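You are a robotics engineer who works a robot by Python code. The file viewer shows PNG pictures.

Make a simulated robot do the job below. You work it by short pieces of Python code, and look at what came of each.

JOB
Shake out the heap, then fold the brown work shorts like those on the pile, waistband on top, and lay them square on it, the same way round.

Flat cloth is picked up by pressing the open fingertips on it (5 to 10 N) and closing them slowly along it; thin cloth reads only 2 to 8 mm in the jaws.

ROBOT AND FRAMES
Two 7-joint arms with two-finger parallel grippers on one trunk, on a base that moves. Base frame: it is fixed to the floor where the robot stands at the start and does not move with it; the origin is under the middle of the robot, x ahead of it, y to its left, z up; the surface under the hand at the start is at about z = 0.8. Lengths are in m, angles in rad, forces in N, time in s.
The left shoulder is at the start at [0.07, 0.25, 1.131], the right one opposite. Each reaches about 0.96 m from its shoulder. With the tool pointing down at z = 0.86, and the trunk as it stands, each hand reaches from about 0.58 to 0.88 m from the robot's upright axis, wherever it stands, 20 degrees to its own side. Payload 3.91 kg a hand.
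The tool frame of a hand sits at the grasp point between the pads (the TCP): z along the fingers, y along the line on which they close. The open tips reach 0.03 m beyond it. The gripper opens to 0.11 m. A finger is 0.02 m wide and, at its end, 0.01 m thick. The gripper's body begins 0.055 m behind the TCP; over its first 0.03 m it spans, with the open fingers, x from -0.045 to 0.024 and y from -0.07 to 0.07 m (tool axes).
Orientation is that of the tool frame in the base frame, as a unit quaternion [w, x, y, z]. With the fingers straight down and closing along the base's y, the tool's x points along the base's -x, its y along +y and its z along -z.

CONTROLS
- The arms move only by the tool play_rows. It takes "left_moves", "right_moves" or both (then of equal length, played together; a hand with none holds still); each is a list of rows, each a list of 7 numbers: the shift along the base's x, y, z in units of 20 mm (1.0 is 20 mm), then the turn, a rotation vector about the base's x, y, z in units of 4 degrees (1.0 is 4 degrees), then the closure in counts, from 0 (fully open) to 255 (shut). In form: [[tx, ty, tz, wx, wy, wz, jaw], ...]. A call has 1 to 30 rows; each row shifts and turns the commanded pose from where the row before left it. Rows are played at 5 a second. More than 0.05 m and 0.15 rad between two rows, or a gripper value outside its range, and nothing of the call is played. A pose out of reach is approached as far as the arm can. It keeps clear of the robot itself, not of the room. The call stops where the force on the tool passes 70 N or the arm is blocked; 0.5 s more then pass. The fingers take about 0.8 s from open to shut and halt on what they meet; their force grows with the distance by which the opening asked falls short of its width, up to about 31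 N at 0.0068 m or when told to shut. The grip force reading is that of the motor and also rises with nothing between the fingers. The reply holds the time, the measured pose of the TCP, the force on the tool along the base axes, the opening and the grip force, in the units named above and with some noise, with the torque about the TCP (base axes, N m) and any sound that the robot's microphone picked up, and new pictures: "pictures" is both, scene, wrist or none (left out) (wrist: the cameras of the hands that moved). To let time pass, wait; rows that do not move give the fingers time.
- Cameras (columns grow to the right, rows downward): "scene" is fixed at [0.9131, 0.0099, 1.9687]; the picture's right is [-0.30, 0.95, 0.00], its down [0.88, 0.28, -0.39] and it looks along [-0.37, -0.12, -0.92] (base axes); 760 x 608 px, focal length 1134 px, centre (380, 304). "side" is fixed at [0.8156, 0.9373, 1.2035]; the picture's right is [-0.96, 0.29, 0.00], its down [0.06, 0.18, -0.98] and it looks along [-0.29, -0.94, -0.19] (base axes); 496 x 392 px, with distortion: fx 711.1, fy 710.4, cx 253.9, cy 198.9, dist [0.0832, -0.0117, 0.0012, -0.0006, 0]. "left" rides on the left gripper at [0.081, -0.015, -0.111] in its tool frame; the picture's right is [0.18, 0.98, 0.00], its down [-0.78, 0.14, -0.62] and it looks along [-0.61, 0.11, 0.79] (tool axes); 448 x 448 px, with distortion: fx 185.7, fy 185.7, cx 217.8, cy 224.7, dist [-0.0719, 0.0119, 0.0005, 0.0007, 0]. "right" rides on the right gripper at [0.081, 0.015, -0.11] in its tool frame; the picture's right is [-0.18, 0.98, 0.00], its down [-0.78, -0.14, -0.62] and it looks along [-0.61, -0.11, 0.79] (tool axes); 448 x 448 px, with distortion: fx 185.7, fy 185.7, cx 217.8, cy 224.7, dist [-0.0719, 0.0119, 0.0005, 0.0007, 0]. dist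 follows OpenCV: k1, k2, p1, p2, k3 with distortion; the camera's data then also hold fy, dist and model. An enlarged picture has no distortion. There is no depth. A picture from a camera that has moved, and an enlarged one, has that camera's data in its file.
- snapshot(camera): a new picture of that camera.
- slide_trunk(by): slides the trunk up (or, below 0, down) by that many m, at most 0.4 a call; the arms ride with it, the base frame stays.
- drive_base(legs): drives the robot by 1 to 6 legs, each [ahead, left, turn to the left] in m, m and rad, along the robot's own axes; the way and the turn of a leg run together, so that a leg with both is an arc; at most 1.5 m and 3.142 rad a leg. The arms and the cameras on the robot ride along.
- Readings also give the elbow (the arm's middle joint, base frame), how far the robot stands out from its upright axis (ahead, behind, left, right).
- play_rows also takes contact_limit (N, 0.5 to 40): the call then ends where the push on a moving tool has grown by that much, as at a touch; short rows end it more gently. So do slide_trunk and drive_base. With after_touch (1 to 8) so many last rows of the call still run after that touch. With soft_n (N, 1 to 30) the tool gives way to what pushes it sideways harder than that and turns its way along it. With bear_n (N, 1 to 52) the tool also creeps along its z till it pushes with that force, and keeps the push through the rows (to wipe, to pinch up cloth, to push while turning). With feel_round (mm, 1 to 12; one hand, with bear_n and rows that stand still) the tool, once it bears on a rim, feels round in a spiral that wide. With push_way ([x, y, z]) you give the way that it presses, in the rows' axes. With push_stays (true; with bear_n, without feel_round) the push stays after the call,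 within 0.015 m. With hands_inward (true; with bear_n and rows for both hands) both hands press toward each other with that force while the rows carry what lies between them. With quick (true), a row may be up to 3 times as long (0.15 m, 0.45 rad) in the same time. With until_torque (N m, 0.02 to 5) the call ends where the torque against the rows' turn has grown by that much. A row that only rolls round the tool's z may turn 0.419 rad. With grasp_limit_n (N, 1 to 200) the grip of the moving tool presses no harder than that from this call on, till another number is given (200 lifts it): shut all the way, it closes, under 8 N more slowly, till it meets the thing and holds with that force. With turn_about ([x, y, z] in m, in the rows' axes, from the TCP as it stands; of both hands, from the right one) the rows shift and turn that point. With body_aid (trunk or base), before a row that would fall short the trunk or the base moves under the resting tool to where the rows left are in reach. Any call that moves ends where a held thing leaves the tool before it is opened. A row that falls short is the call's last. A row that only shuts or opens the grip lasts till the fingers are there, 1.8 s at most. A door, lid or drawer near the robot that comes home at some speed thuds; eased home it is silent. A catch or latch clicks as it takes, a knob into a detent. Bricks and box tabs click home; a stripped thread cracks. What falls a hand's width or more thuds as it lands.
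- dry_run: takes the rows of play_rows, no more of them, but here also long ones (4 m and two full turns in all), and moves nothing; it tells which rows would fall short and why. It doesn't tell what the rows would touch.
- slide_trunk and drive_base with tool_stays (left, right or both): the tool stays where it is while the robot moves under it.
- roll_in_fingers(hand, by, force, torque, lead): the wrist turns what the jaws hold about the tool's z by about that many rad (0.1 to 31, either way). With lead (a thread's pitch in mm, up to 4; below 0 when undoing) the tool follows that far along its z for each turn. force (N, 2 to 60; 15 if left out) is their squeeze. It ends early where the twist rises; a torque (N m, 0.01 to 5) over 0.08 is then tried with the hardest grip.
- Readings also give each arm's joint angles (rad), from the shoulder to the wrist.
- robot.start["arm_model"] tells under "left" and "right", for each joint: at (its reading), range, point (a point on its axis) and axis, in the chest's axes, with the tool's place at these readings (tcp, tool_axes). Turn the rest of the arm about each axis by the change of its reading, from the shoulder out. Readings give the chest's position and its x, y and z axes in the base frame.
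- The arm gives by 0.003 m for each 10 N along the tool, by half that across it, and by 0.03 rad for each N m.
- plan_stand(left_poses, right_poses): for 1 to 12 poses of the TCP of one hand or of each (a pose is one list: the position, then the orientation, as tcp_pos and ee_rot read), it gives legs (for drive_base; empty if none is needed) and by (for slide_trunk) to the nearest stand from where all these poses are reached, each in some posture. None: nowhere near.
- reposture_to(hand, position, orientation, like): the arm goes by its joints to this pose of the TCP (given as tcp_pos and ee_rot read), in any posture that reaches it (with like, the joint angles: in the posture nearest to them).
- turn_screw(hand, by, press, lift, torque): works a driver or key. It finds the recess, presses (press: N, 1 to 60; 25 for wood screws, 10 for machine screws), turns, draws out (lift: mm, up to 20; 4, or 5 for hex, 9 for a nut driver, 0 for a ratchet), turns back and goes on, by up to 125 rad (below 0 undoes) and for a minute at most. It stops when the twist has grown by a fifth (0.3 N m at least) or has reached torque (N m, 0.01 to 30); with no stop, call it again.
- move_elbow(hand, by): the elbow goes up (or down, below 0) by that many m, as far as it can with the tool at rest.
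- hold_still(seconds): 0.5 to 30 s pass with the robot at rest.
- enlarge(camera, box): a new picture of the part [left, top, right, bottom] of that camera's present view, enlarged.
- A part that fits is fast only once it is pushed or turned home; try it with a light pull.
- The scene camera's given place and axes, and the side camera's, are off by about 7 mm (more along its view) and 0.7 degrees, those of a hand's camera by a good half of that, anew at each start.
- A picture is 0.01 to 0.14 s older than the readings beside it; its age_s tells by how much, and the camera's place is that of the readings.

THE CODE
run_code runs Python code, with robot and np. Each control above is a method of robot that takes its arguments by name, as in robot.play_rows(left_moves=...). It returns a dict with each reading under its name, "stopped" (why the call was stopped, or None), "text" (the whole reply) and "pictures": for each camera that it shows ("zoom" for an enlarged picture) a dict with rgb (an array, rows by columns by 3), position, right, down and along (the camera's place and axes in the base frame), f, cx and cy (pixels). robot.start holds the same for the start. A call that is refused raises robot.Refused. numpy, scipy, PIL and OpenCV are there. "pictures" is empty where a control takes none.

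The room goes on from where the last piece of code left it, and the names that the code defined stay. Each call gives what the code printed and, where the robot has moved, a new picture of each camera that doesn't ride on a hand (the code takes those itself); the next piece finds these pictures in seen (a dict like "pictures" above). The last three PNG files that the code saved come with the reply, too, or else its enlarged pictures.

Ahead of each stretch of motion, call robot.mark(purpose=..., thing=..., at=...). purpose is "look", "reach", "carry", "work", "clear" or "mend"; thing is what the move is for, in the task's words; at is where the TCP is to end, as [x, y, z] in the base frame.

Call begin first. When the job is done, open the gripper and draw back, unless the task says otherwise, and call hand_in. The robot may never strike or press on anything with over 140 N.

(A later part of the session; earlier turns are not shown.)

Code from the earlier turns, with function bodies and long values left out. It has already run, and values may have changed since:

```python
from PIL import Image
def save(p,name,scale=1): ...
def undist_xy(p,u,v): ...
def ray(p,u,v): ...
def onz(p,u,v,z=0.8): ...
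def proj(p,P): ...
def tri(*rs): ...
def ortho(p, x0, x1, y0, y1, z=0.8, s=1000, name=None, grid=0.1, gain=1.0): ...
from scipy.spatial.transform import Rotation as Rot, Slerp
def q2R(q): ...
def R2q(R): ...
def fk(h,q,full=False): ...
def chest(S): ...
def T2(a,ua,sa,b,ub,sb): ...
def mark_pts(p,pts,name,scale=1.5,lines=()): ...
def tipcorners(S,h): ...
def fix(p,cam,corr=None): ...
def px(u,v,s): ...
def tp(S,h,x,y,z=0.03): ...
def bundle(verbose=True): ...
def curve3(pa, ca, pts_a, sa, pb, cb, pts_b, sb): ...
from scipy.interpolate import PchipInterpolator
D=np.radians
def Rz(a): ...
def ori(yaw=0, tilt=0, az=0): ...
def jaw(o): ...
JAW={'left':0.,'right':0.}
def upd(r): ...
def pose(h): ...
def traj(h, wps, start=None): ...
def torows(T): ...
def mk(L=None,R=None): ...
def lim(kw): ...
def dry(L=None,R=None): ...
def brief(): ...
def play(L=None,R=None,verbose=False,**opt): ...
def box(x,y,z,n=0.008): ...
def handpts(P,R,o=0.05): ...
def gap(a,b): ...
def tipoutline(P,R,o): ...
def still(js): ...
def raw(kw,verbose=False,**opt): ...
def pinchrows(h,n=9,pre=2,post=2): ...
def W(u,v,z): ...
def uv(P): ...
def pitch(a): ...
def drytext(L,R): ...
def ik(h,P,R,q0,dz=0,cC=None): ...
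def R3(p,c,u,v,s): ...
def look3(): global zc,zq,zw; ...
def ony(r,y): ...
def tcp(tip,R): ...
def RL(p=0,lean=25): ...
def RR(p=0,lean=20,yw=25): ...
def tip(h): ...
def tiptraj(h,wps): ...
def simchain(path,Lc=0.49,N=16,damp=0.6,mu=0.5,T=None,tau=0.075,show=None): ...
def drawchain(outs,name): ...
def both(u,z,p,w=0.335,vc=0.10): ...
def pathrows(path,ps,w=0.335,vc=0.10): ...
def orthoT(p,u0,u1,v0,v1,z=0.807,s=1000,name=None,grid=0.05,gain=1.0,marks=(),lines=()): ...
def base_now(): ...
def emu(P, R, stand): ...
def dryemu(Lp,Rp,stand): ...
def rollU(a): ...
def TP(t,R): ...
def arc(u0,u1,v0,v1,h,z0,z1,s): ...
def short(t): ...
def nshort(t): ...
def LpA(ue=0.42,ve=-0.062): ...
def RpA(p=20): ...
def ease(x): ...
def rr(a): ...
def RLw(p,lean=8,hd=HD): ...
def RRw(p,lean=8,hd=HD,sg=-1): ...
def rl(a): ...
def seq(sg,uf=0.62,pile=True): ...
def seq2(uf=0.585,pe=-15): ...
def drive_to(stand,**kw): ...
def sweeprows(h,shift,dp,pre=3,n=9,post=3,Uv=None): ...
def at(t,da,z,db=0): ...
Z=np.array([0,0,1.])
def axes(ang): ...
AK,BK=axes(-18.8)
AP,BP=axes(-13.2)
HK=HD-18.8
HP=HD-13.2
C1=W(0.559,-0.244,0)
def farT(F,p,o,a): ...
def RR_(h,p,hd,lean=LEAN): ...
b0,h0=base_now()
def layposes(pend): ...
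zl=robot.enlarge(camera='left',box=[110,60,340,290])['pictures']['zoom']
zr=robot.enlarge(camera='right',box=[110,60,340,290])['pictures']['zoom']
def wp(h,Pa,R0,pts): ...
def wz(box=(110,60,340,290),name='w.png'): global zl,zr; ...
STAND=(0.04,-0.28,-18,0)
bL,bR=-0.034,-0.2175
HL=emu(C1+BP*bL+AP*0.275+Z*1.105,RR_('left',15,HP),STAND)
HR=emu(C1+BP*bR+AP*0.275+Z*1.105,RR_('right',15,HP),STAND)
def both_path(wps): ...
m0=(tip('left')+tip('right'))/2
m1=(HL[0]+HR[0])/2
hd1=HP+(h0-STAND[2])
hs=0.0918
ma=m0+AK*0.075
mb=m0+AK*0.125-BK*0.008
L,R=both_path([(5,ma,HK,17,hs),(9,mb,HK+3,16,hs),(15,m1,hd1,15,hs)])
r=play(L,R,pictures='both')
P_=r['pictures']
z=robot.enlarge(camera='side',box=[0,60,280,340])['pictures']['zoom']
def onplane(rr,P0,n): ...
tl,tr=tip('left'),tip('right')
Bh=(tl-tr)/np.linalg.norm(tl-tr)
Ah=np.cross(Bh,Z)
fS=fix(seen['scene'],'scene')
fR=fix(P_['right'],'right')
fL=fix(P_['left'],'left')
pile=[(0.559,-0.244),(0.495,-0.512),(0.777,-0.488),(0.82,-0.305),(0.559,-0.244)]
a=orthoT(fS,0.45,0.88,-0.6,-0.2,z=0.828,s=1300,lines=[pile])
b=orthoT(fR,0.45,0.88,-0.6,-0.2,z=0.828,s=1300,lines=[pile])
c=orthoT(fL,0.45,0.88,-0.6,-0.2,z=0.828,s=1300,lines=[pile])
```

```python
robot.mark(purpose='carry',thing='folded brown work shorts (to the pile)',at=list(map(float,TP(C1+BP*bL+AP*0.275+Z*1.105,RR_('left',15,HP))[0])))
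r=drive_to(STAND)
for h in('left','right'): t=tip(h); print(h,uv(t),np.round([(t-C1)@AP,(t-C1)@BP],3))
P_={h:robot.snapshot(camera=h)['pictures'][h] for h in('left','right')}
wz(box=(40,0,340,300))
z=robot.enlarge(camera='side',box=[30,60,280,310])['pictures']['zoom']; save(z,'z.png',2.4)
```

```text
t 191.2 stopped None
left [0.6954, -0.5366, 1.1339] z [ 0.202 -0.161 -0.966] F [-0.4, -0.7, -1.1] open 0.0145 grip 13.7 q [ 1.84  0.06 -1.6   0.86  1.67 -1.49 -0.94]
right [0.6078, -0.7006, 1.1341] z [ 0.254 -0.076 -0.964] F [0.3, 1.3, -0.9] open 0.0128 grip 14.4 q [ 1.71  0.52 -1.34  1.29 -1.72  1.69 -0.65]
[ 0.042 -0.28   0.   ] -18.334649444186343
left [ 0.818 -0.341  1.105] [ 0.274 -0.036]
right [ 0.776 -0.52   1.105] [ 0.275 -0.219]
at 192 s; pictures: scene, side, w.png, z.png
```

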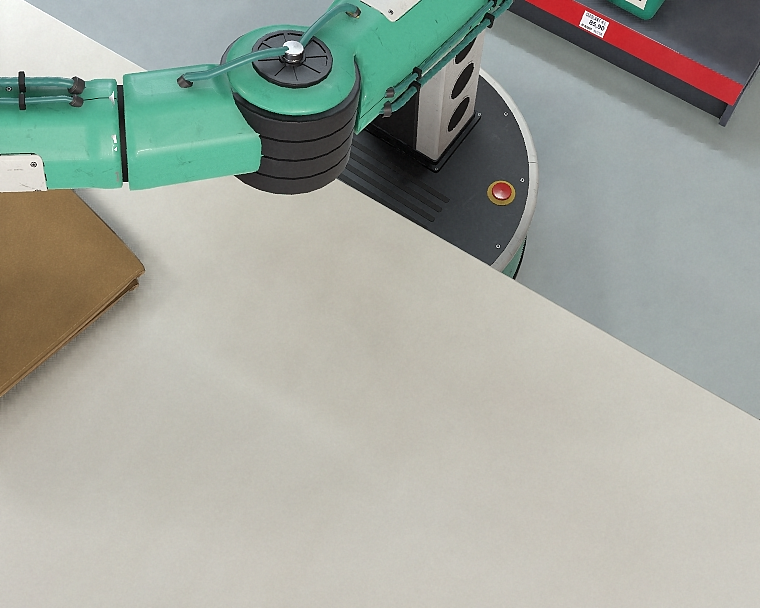

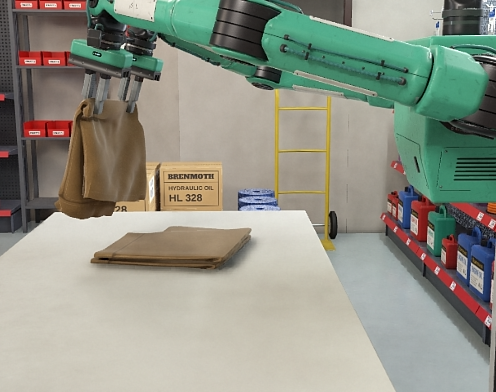

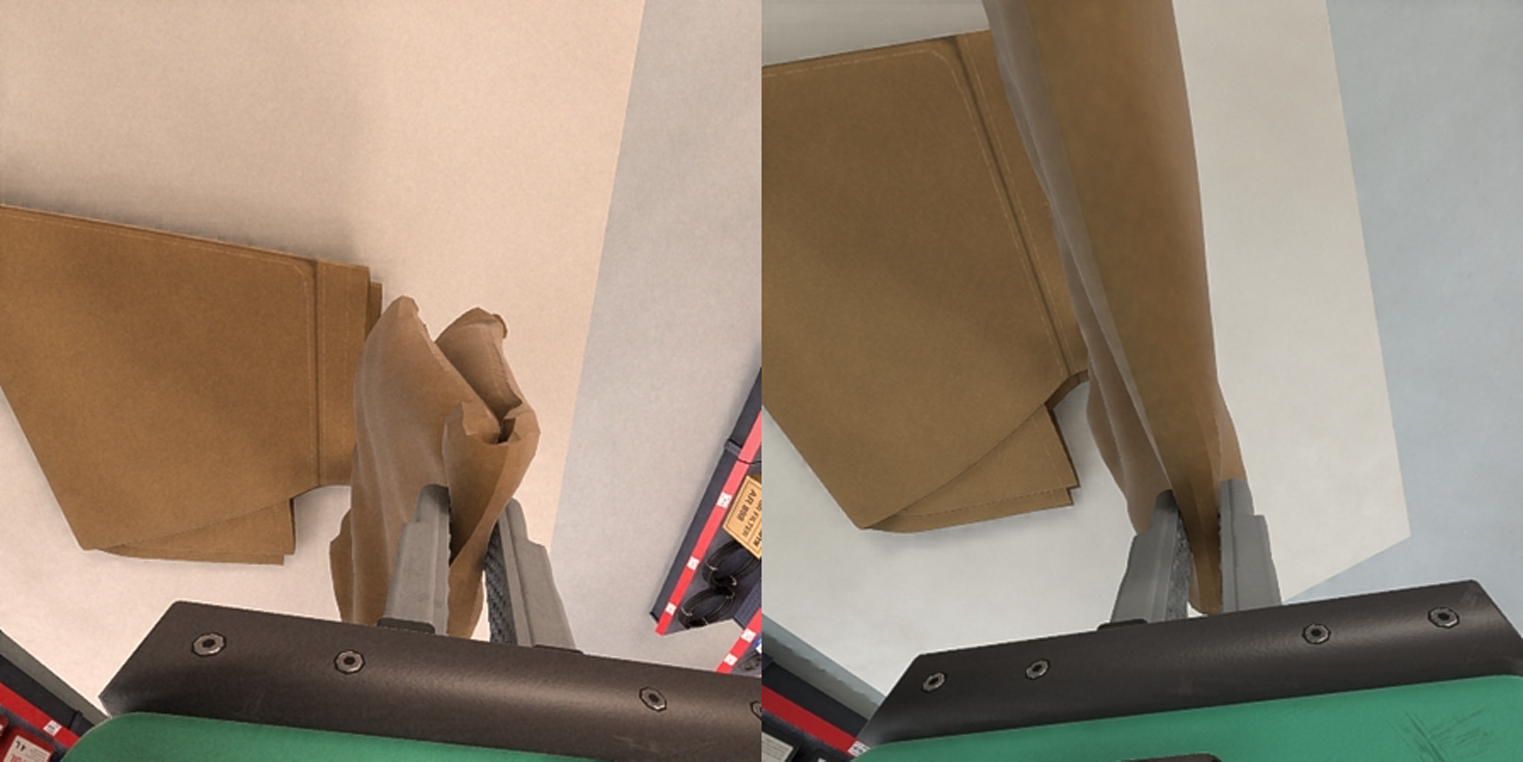

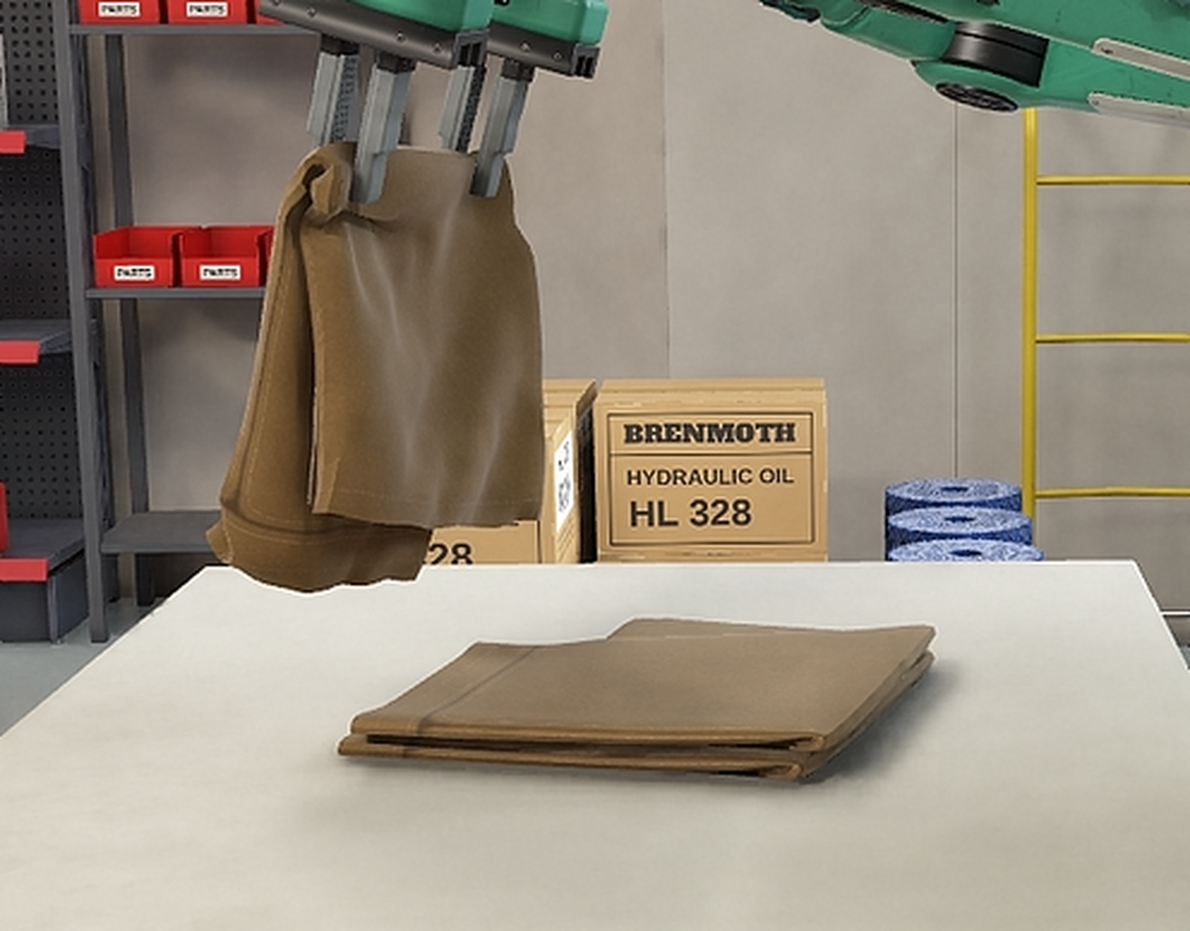

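```python
def pq(P): return np.round([(P-C1)@AP,(P-C1)@BP,P[2]],3)
def T2(nm,*rs): P,e=tri(*rs); print(nm,pq(P),np.round(e,4)); return P
Lz=lambda u,v:R3(zl,'left',u,v,1.7); Rz_=lambda u,v:R3(zr,'right',u-762,v,1.7); Sz=lambda u,v:R3(z,'side',u,v,2.4)
T2('pile near right',Lz(85,549),Rz_(863,528),Sz(934,628))
T2('pile hem corner top',Lz(293,553),Rz_(1077,487))
T2('pile hem corner low',Lz(283,564),Rz_(1070,504))
T2('pile seam left',Lz(317,260),Rz_(955,38),Sz(420,722))
T2('pile seam right',Lz(320,486),Rz_(1072,376),Sz(535,647))
T2('pile waist left',Lz(369,267),Sz(352,718))
T2('pile waist left low',Lz(382,284),Sz(339,740))
T2('hang hem inner',Lz(403,297),Sz(314,513))
T2('hang waist left',Lz(500,316),Sz(210,540))
T2('hang hem outer',Lz(332,540),Sz(541,519))
T2('hang notch',Lz(457,405),Sz(318,215))
fR=fix(P_['right'],'right'); fL=fix(P_['left'],'left')
b=orthoT(fR,0.45,0.88,-0.62,-0.2,z=0.826,s=1600,lines=[pile]); c=orthoT(fL,0.45,0.88,-0.62,-0.2,z=0.826,s=1600,lines=[pile])
Image.fromarray(np.concatenate([c,b],1)).save('o7.png')
PILE_L,PILE_R,PILE_S=fL,fR,fix(z,'side')
```

```text
pile near right [-0.003 -0.275  0.827] [0.003 0.003 0.001]
pile hem corner top [ 0.189 -0.299  0.804] [0.002 0.002]
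pile hem corner low [ 0.176 -0.314  0.807] [0.002 0.002]
pile seam left [0.225 0.001 0.826] [0.002 0.001 0.003]
pile seam right [ 0.226 -0.193  0.824] [0.005 0.002 0.006]
pile waist left [0.263 0.003 0.827] [0.003 0.003]
pile waist left low [ 0.276 -0.008  0.811] [0.003 0.003]
hang hem inner [0.275 0.006 0.941] [0.006 0.006]
hang waist left [0.342 0.001 0.922] [0.004 0.004]
hang hem outer [ 0.23  -0.204  0.901] [0. 0.]
hang notch [0.268 0.004 1.1  ] [0.005 0.005]
at 192 s; pictures: o7.png
```

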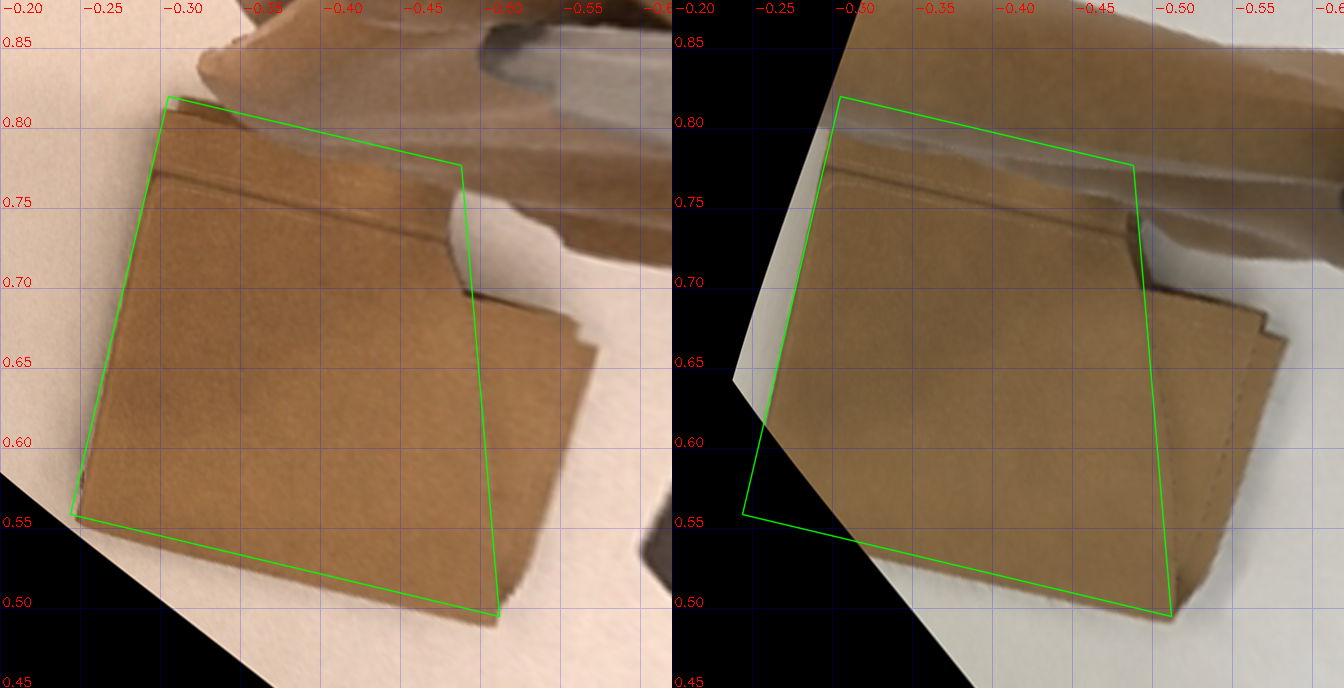

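```python
bm=-0.128; hs=0.0918
def PM(a,zz,b=None): return C1+AP*a+BP*(bm if b is None else b)+Z*zz
L,R=both_path([(3,PM(0.268,1.072),HP,17,hs),(6,PM(0.236,1.03),HP,20,hs),(10,PM(0.188,0.978),HP-0.5,24,hs),(14,PM(0.142,0.93),HP-1,27,hs)])
print(nshort(robot.dry_run(**mk(L,R))['text']))
robot.mark(purpose='carry',thing='folded brown work shorts (lay on the pile)',at=list(map(float,L[0][-1])))
r=play(L,R,pictures='both'); P_=r['pictures']
for h in('left','right'): print(h,pq(tip(h)))
wz(box=(60,20,400,360))
z=robot.enlarge(camera='side',box=[60,140,280,290])['pictures']['zoom']; save(z,'z.png',2.4)
```

```text
OK
t 195.9 stopped None
left [0.5764, -0.4705, 0.9569] z [ 0.369 -0.267 -0.89 ] F [0.1, -0.8, -0.3] open 0.0141 grip 14.3 q [ 1.7   0.39 -1.78  1.74  1.22 -1.16 -0.32]
right [0.4854, -0.6339, 0.9569] z [ 0.419 -0.173 -0.891] F [-0.1, 1.1, -0.8] open 0.0128 grip 14.8 q [ 1.44  0.76 -1.47  2.   -2.11  1.5  -0.15]
left [ 0.144 -0.034  0.93 ]
right [ 0.141 -0.218  0.93 ]
at 196 s; pictures: scene, side, w.png, z.png
```

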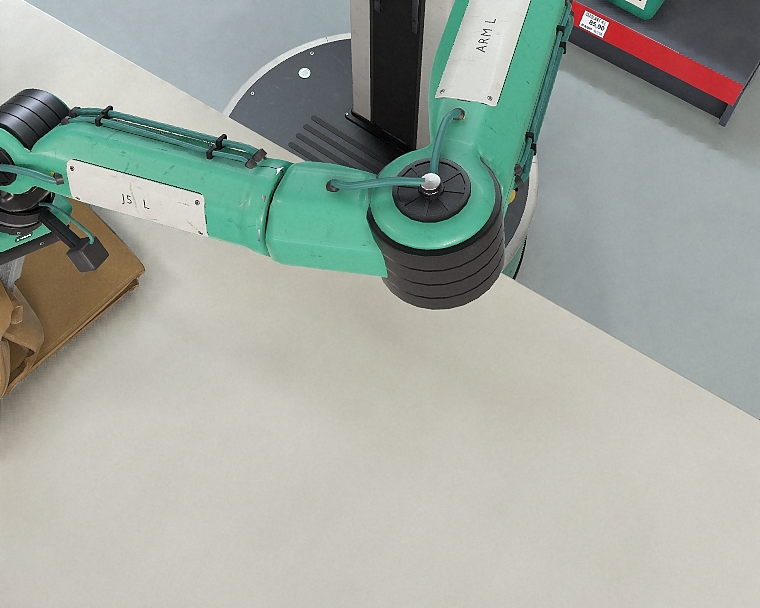

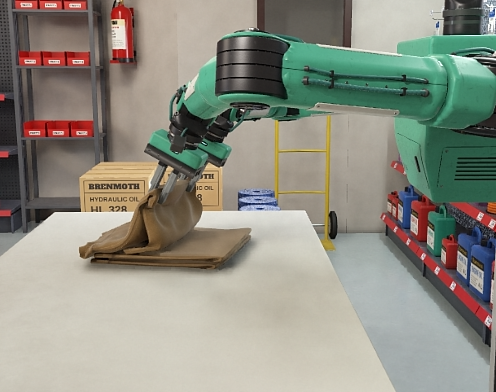

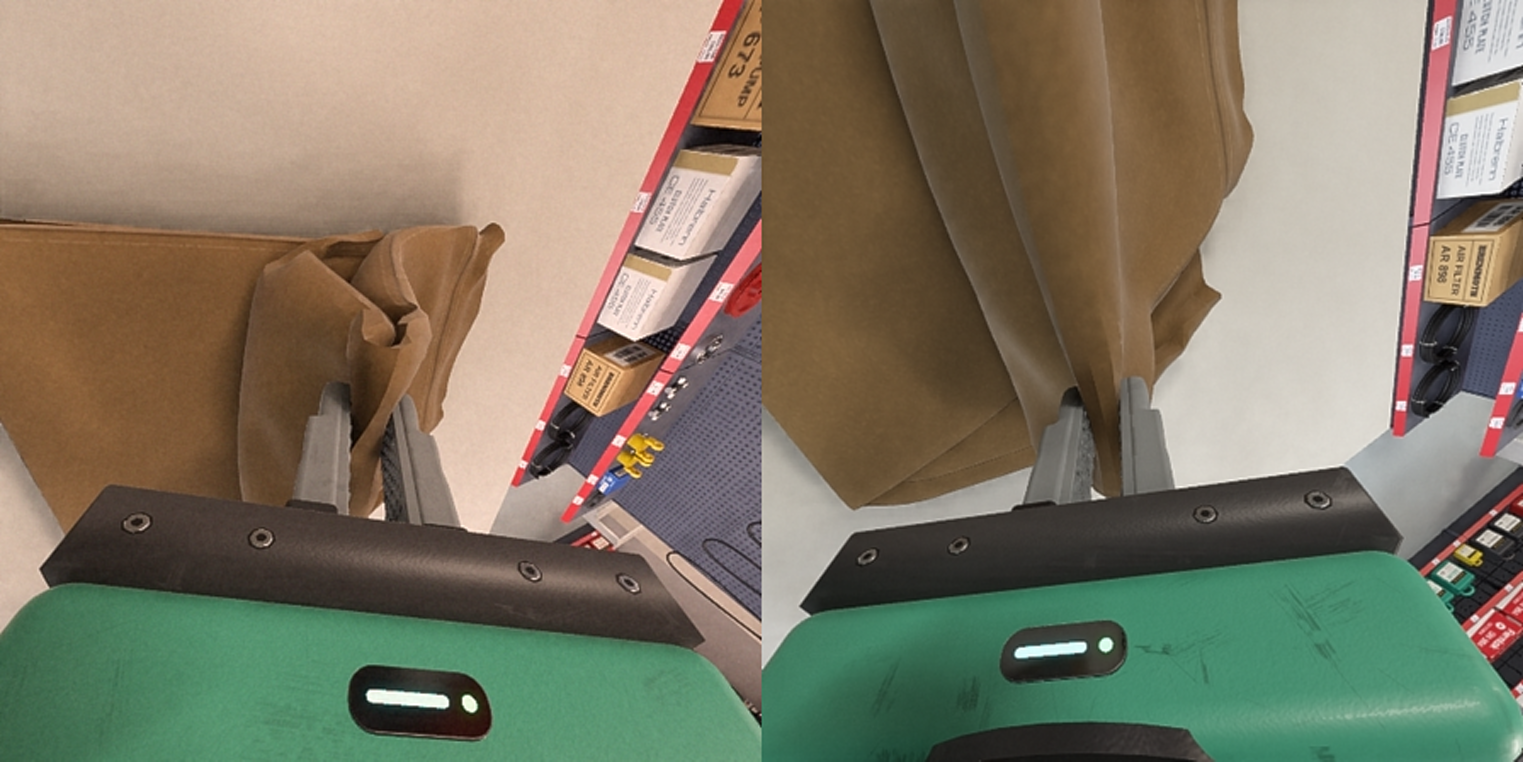

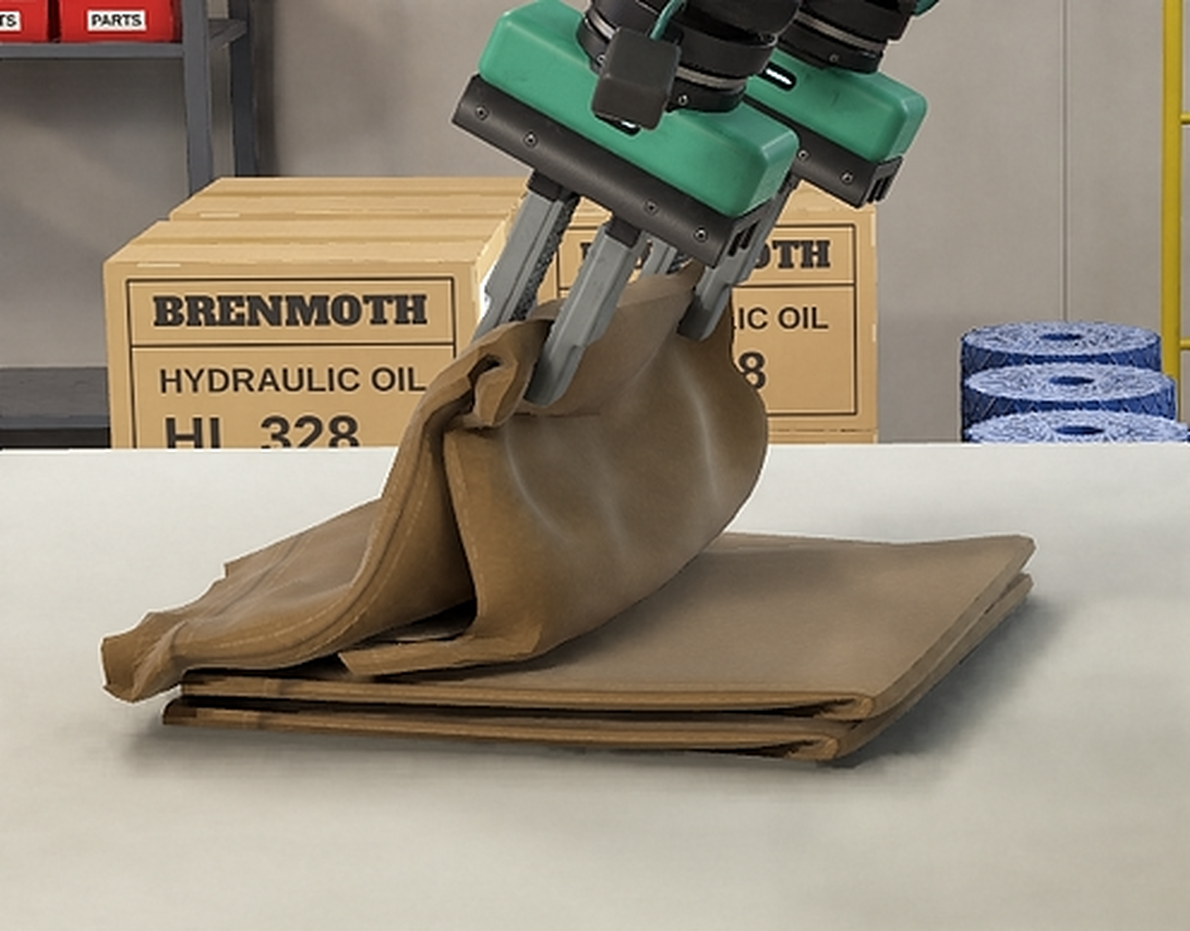

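```python
T2('waist left',Lz(503,235),Sz(103,642)); T2('hem inner',Lz(383,231),Sz(340,655))
L,R=both_path([(4,PM(0.098,0.884,-0.129),HP-1.8,27,hs),(7,PM(0.066,0.857,-0.130),HP-2.4,26,hs),(11,PM(0.041,0.845,-0.130),HP-2.8,24,hs)])
# the right arm's told height reads about 6 mm high at the table
R=(R[0]+np.linspace(0,0.003,12)[:,None]*Z,R[1],R[2]); L=(L[0]-np.linspace(0,0.003,12)[:,None]*Z,L[1],L[2])
print(nshort(robot.dry_run(**mk(L,R))['text']))
robot.mark(purpose='carry',thing='folded brown work shorts (lay on the pile)',at=list(map(float,L[0][-1])))
r=play(L,R,pictures='both'); P_=r['pictures']
for h in('left','right'): print(h,pq(tip(h)))
wz(box=(80,20,420,360))
z=robot.enlarge(camera='side',box=[60,150,280,290])['pictures']['zoom']; save(z,'z.png',2.4)
```

```text
waist left [0.289 0.015 0.836] [0.005 0.005]
hem inner [0.197 0.011 0.837] [0.004 0.004]
OK
t 198.7 stopped None
left [0.4888, -0.4281, 0.8696] z [ 0.328 -0.255 -0.909] F [1.2, -1.5, 3.4] open 0.0145 grip 15.3 q [ 1.58  0.44 -1.88  1.98  1.02 -1.17 -0.1 ]
right [0.3928, -0.5878, 0.8753] z [ 0.382 -0.169 -0.909] F [1.9, 0.1, 1.1] open 0.0129 grip 14.9 q [ 1.29  0.78 -1.57  2.23 -2.28  1.54  0.12]
left [ 0.045 -0.039  0.842]
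right [ 0.036 -0.222  0.848]
at 199 s; pictures: scene, side, w.png, z.png
```

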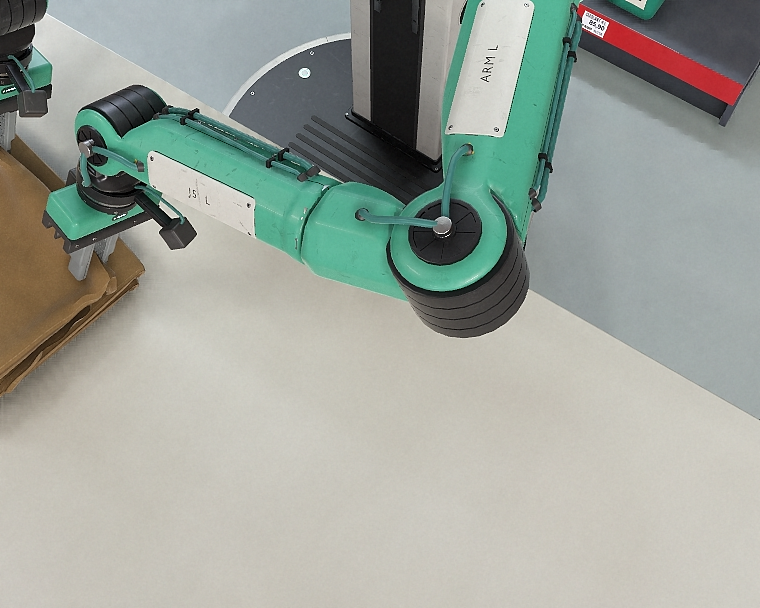

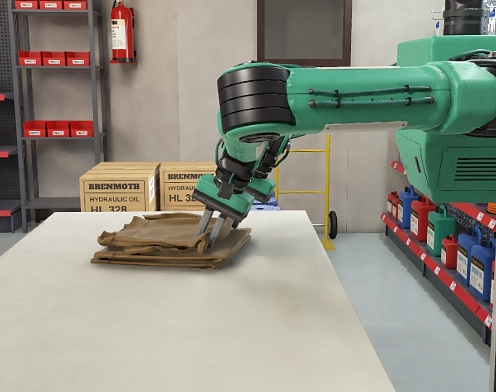

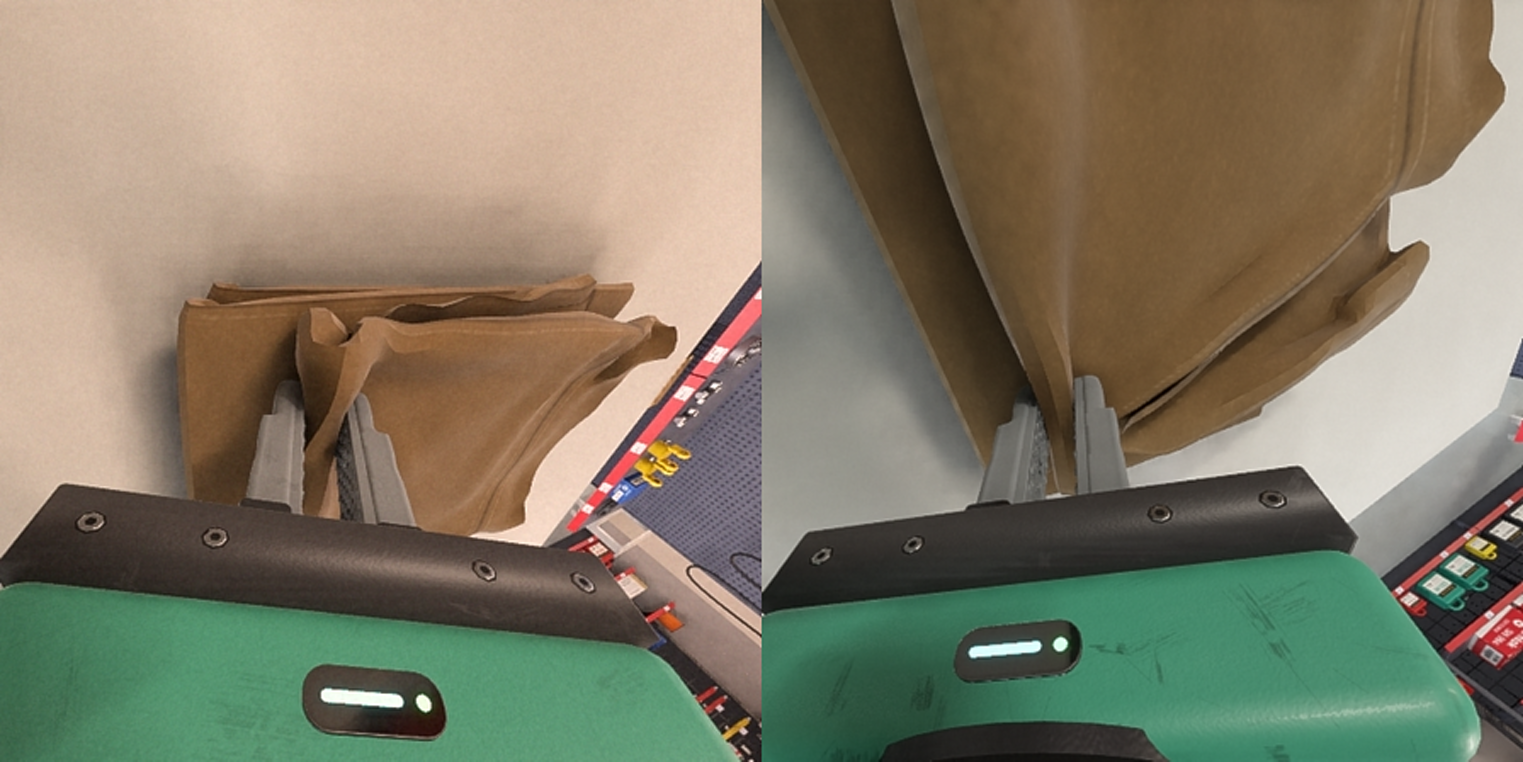

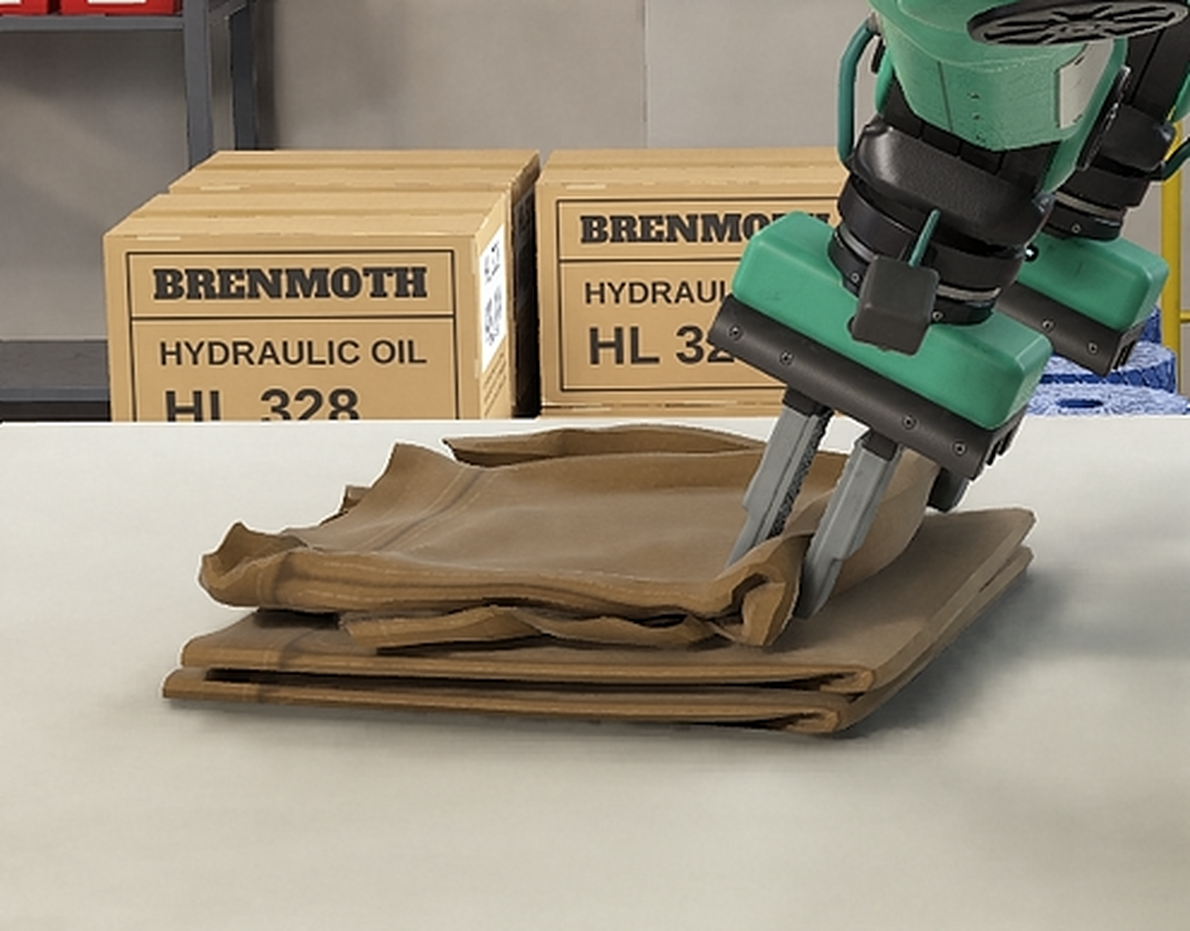

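```python
T2('waist left',Lz(676,330),Sz(200,562)); T2('hem inner',Lz(590,276),Sz(342,622)); T2('notch',Lz(315,308),Sz(765,645)); T2('pile NL',Lz(187,301),Sz(872,675))
T2('hem outer',Rz_(1422,243),Sz(444,440)); T2('waist right top',Rz_(1452,168),Sz(397,444))
fR=fix(P_['right'],'right'); fL=fix(P_['left'],'left'); fS=fix(seen['scene'],'scene')
def pl(pts): return [tuple(uv(C1+AP*a+BP*b)[:2]) for a,b in pts]
pileO=pl([(-0.004,0),(-0.004,-0.275),(0.225,-0.19),(0.263,-0.187),(0.263,0.002),(-0.004,0)]); pileH=pl([(-0.004,-0.275),(0.04,-0.292),(0.19,-0.295),(0.192,-0.205)])
b=orthoT(fR,0.45,0.88,-0.62,-0.2,z=0.845,s=1600,lines=[pileO,pileH]); c=orthoT(fL,0.45,0.88,-0.62,-0.2,z=0.845,s=1600,lines=[pileO,pileH])
Image.fromarray(np.concatenate([c,b],1)).save('o8.png')
z2=robot.enlarge(camera='scene',box=[0,90,240,410])['pictures']['zoom']; save(z2,'z2.png',1.5)
```

```text
waist left [ 0.265 -0.014  0.852] [0.002 0.002]
hem inner [0.198 0.008 0.834] [0.007 0.007]
notch [ 0.04  -0.001  0.837] [0.002 0.002]
pile NL [-0.001 -0.001  0.828] [0.003 0.003]
hem outer [ 0.242 -0.215  0.86 ] [0.001 0.001]
waist right top [ 0.251 -0.185  0.862] [0.003 0.003]
at 199 s; pictures: o8.png, z2.png
```

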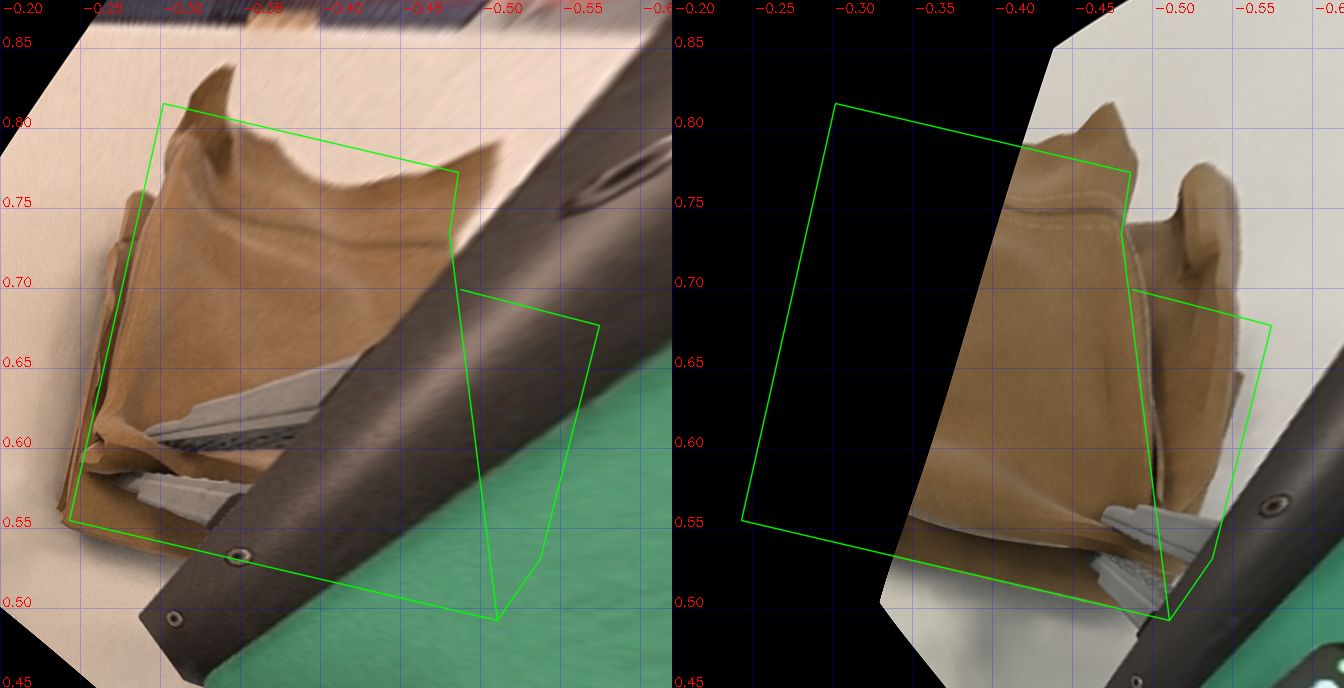

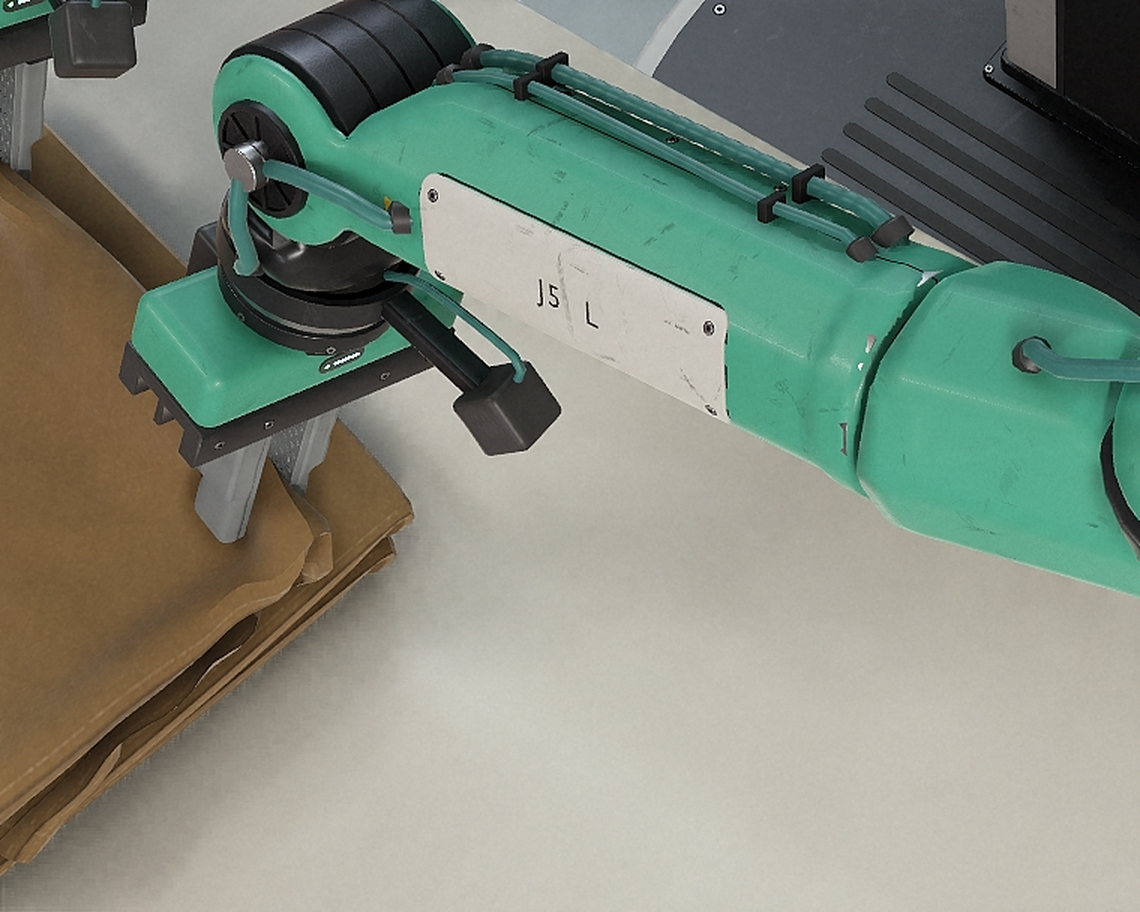

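```python
out=[]
for h in('left','right'):
    t0=tip(h); hd=HP-2.8
    out.append(tiptraj(h,[(1,t0+Z*0.004-AP*0.001,RR_(h,24,hd),255),(3,t0+Z*0.006-AP*0.007,RR_(h,23,hd),255),(4,t0+Z*0.006-AP*0.008,RR_(h,22,hd),jaw(0.018)),(9,t0+Z*0.012-AP*0.029,RR_(h,12,hd),jaw(0.066)),(11,t0+Z*0.035-AP*0.027,RR_(h,11,hd),jaw(0.07)),(18,t0+Z*0.145+AP*0.03,RR_(h,10,HP),jaw(0.07))]))
L,R=out
print(nshort(robot.dry_run(**mk(L,R))['text']))
robot.mark(purpose='clear',thing='folded brown work shorts (let go on the pile)',at=list(map(float,L[0][-1])))
r=play(L,R,pictures='both'); P_=r['pictures']
for h in('left','right'): print(h,pq(tip(h)))
wz(box=(80,0,380,300))
z=robot.enlarge(camera='side',box=[70,180,270,290])['pictures']['zoom']; save(z,'z.png',2.4)
fR=fix(P_['right'],'right'); fL=fix(P_['left'],'left'); fS=fix(seen['scene'],'scene')
b=orthoT(fR,0.45,0.88,-0.62,-0.2,z=0.843,s=1600,lines=[pileO,pileH]); c=orthoT(fL,0.45,0.88,-0.62,-0.2,z=0.843,s=1600,lines=[pileO,pileH])
Image.fromarray(np.concatenate([c,b],1)).save('o9.png')
```

```text
OK
t 203.3 stopped None
left [0.5206, -0.446, 1.0165] z [ 0.126 -0.129 -0.984] F [0.1, -0.4, 0.3] open 0.0694 grip 0.0 q [ 1.78  0.4  -1.68  1.75  1.61 -1.39 -0.4 ]
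right [0.4256, -0.606, 1.0216] z [ 0.177 -0.032 -0.984] F [-0.3, 0.5, -0.2] open 0.0686 grip 0.1 q [ 1.52  0.76 -1.34  2.03 -1.68  1.68 -0.15]
left [ 0.075 -0.039  0.987]
right [ 0.067 -0.221  0.992]
at 203 s; pictures: scene, side, w.png, z.png, o9.png
```

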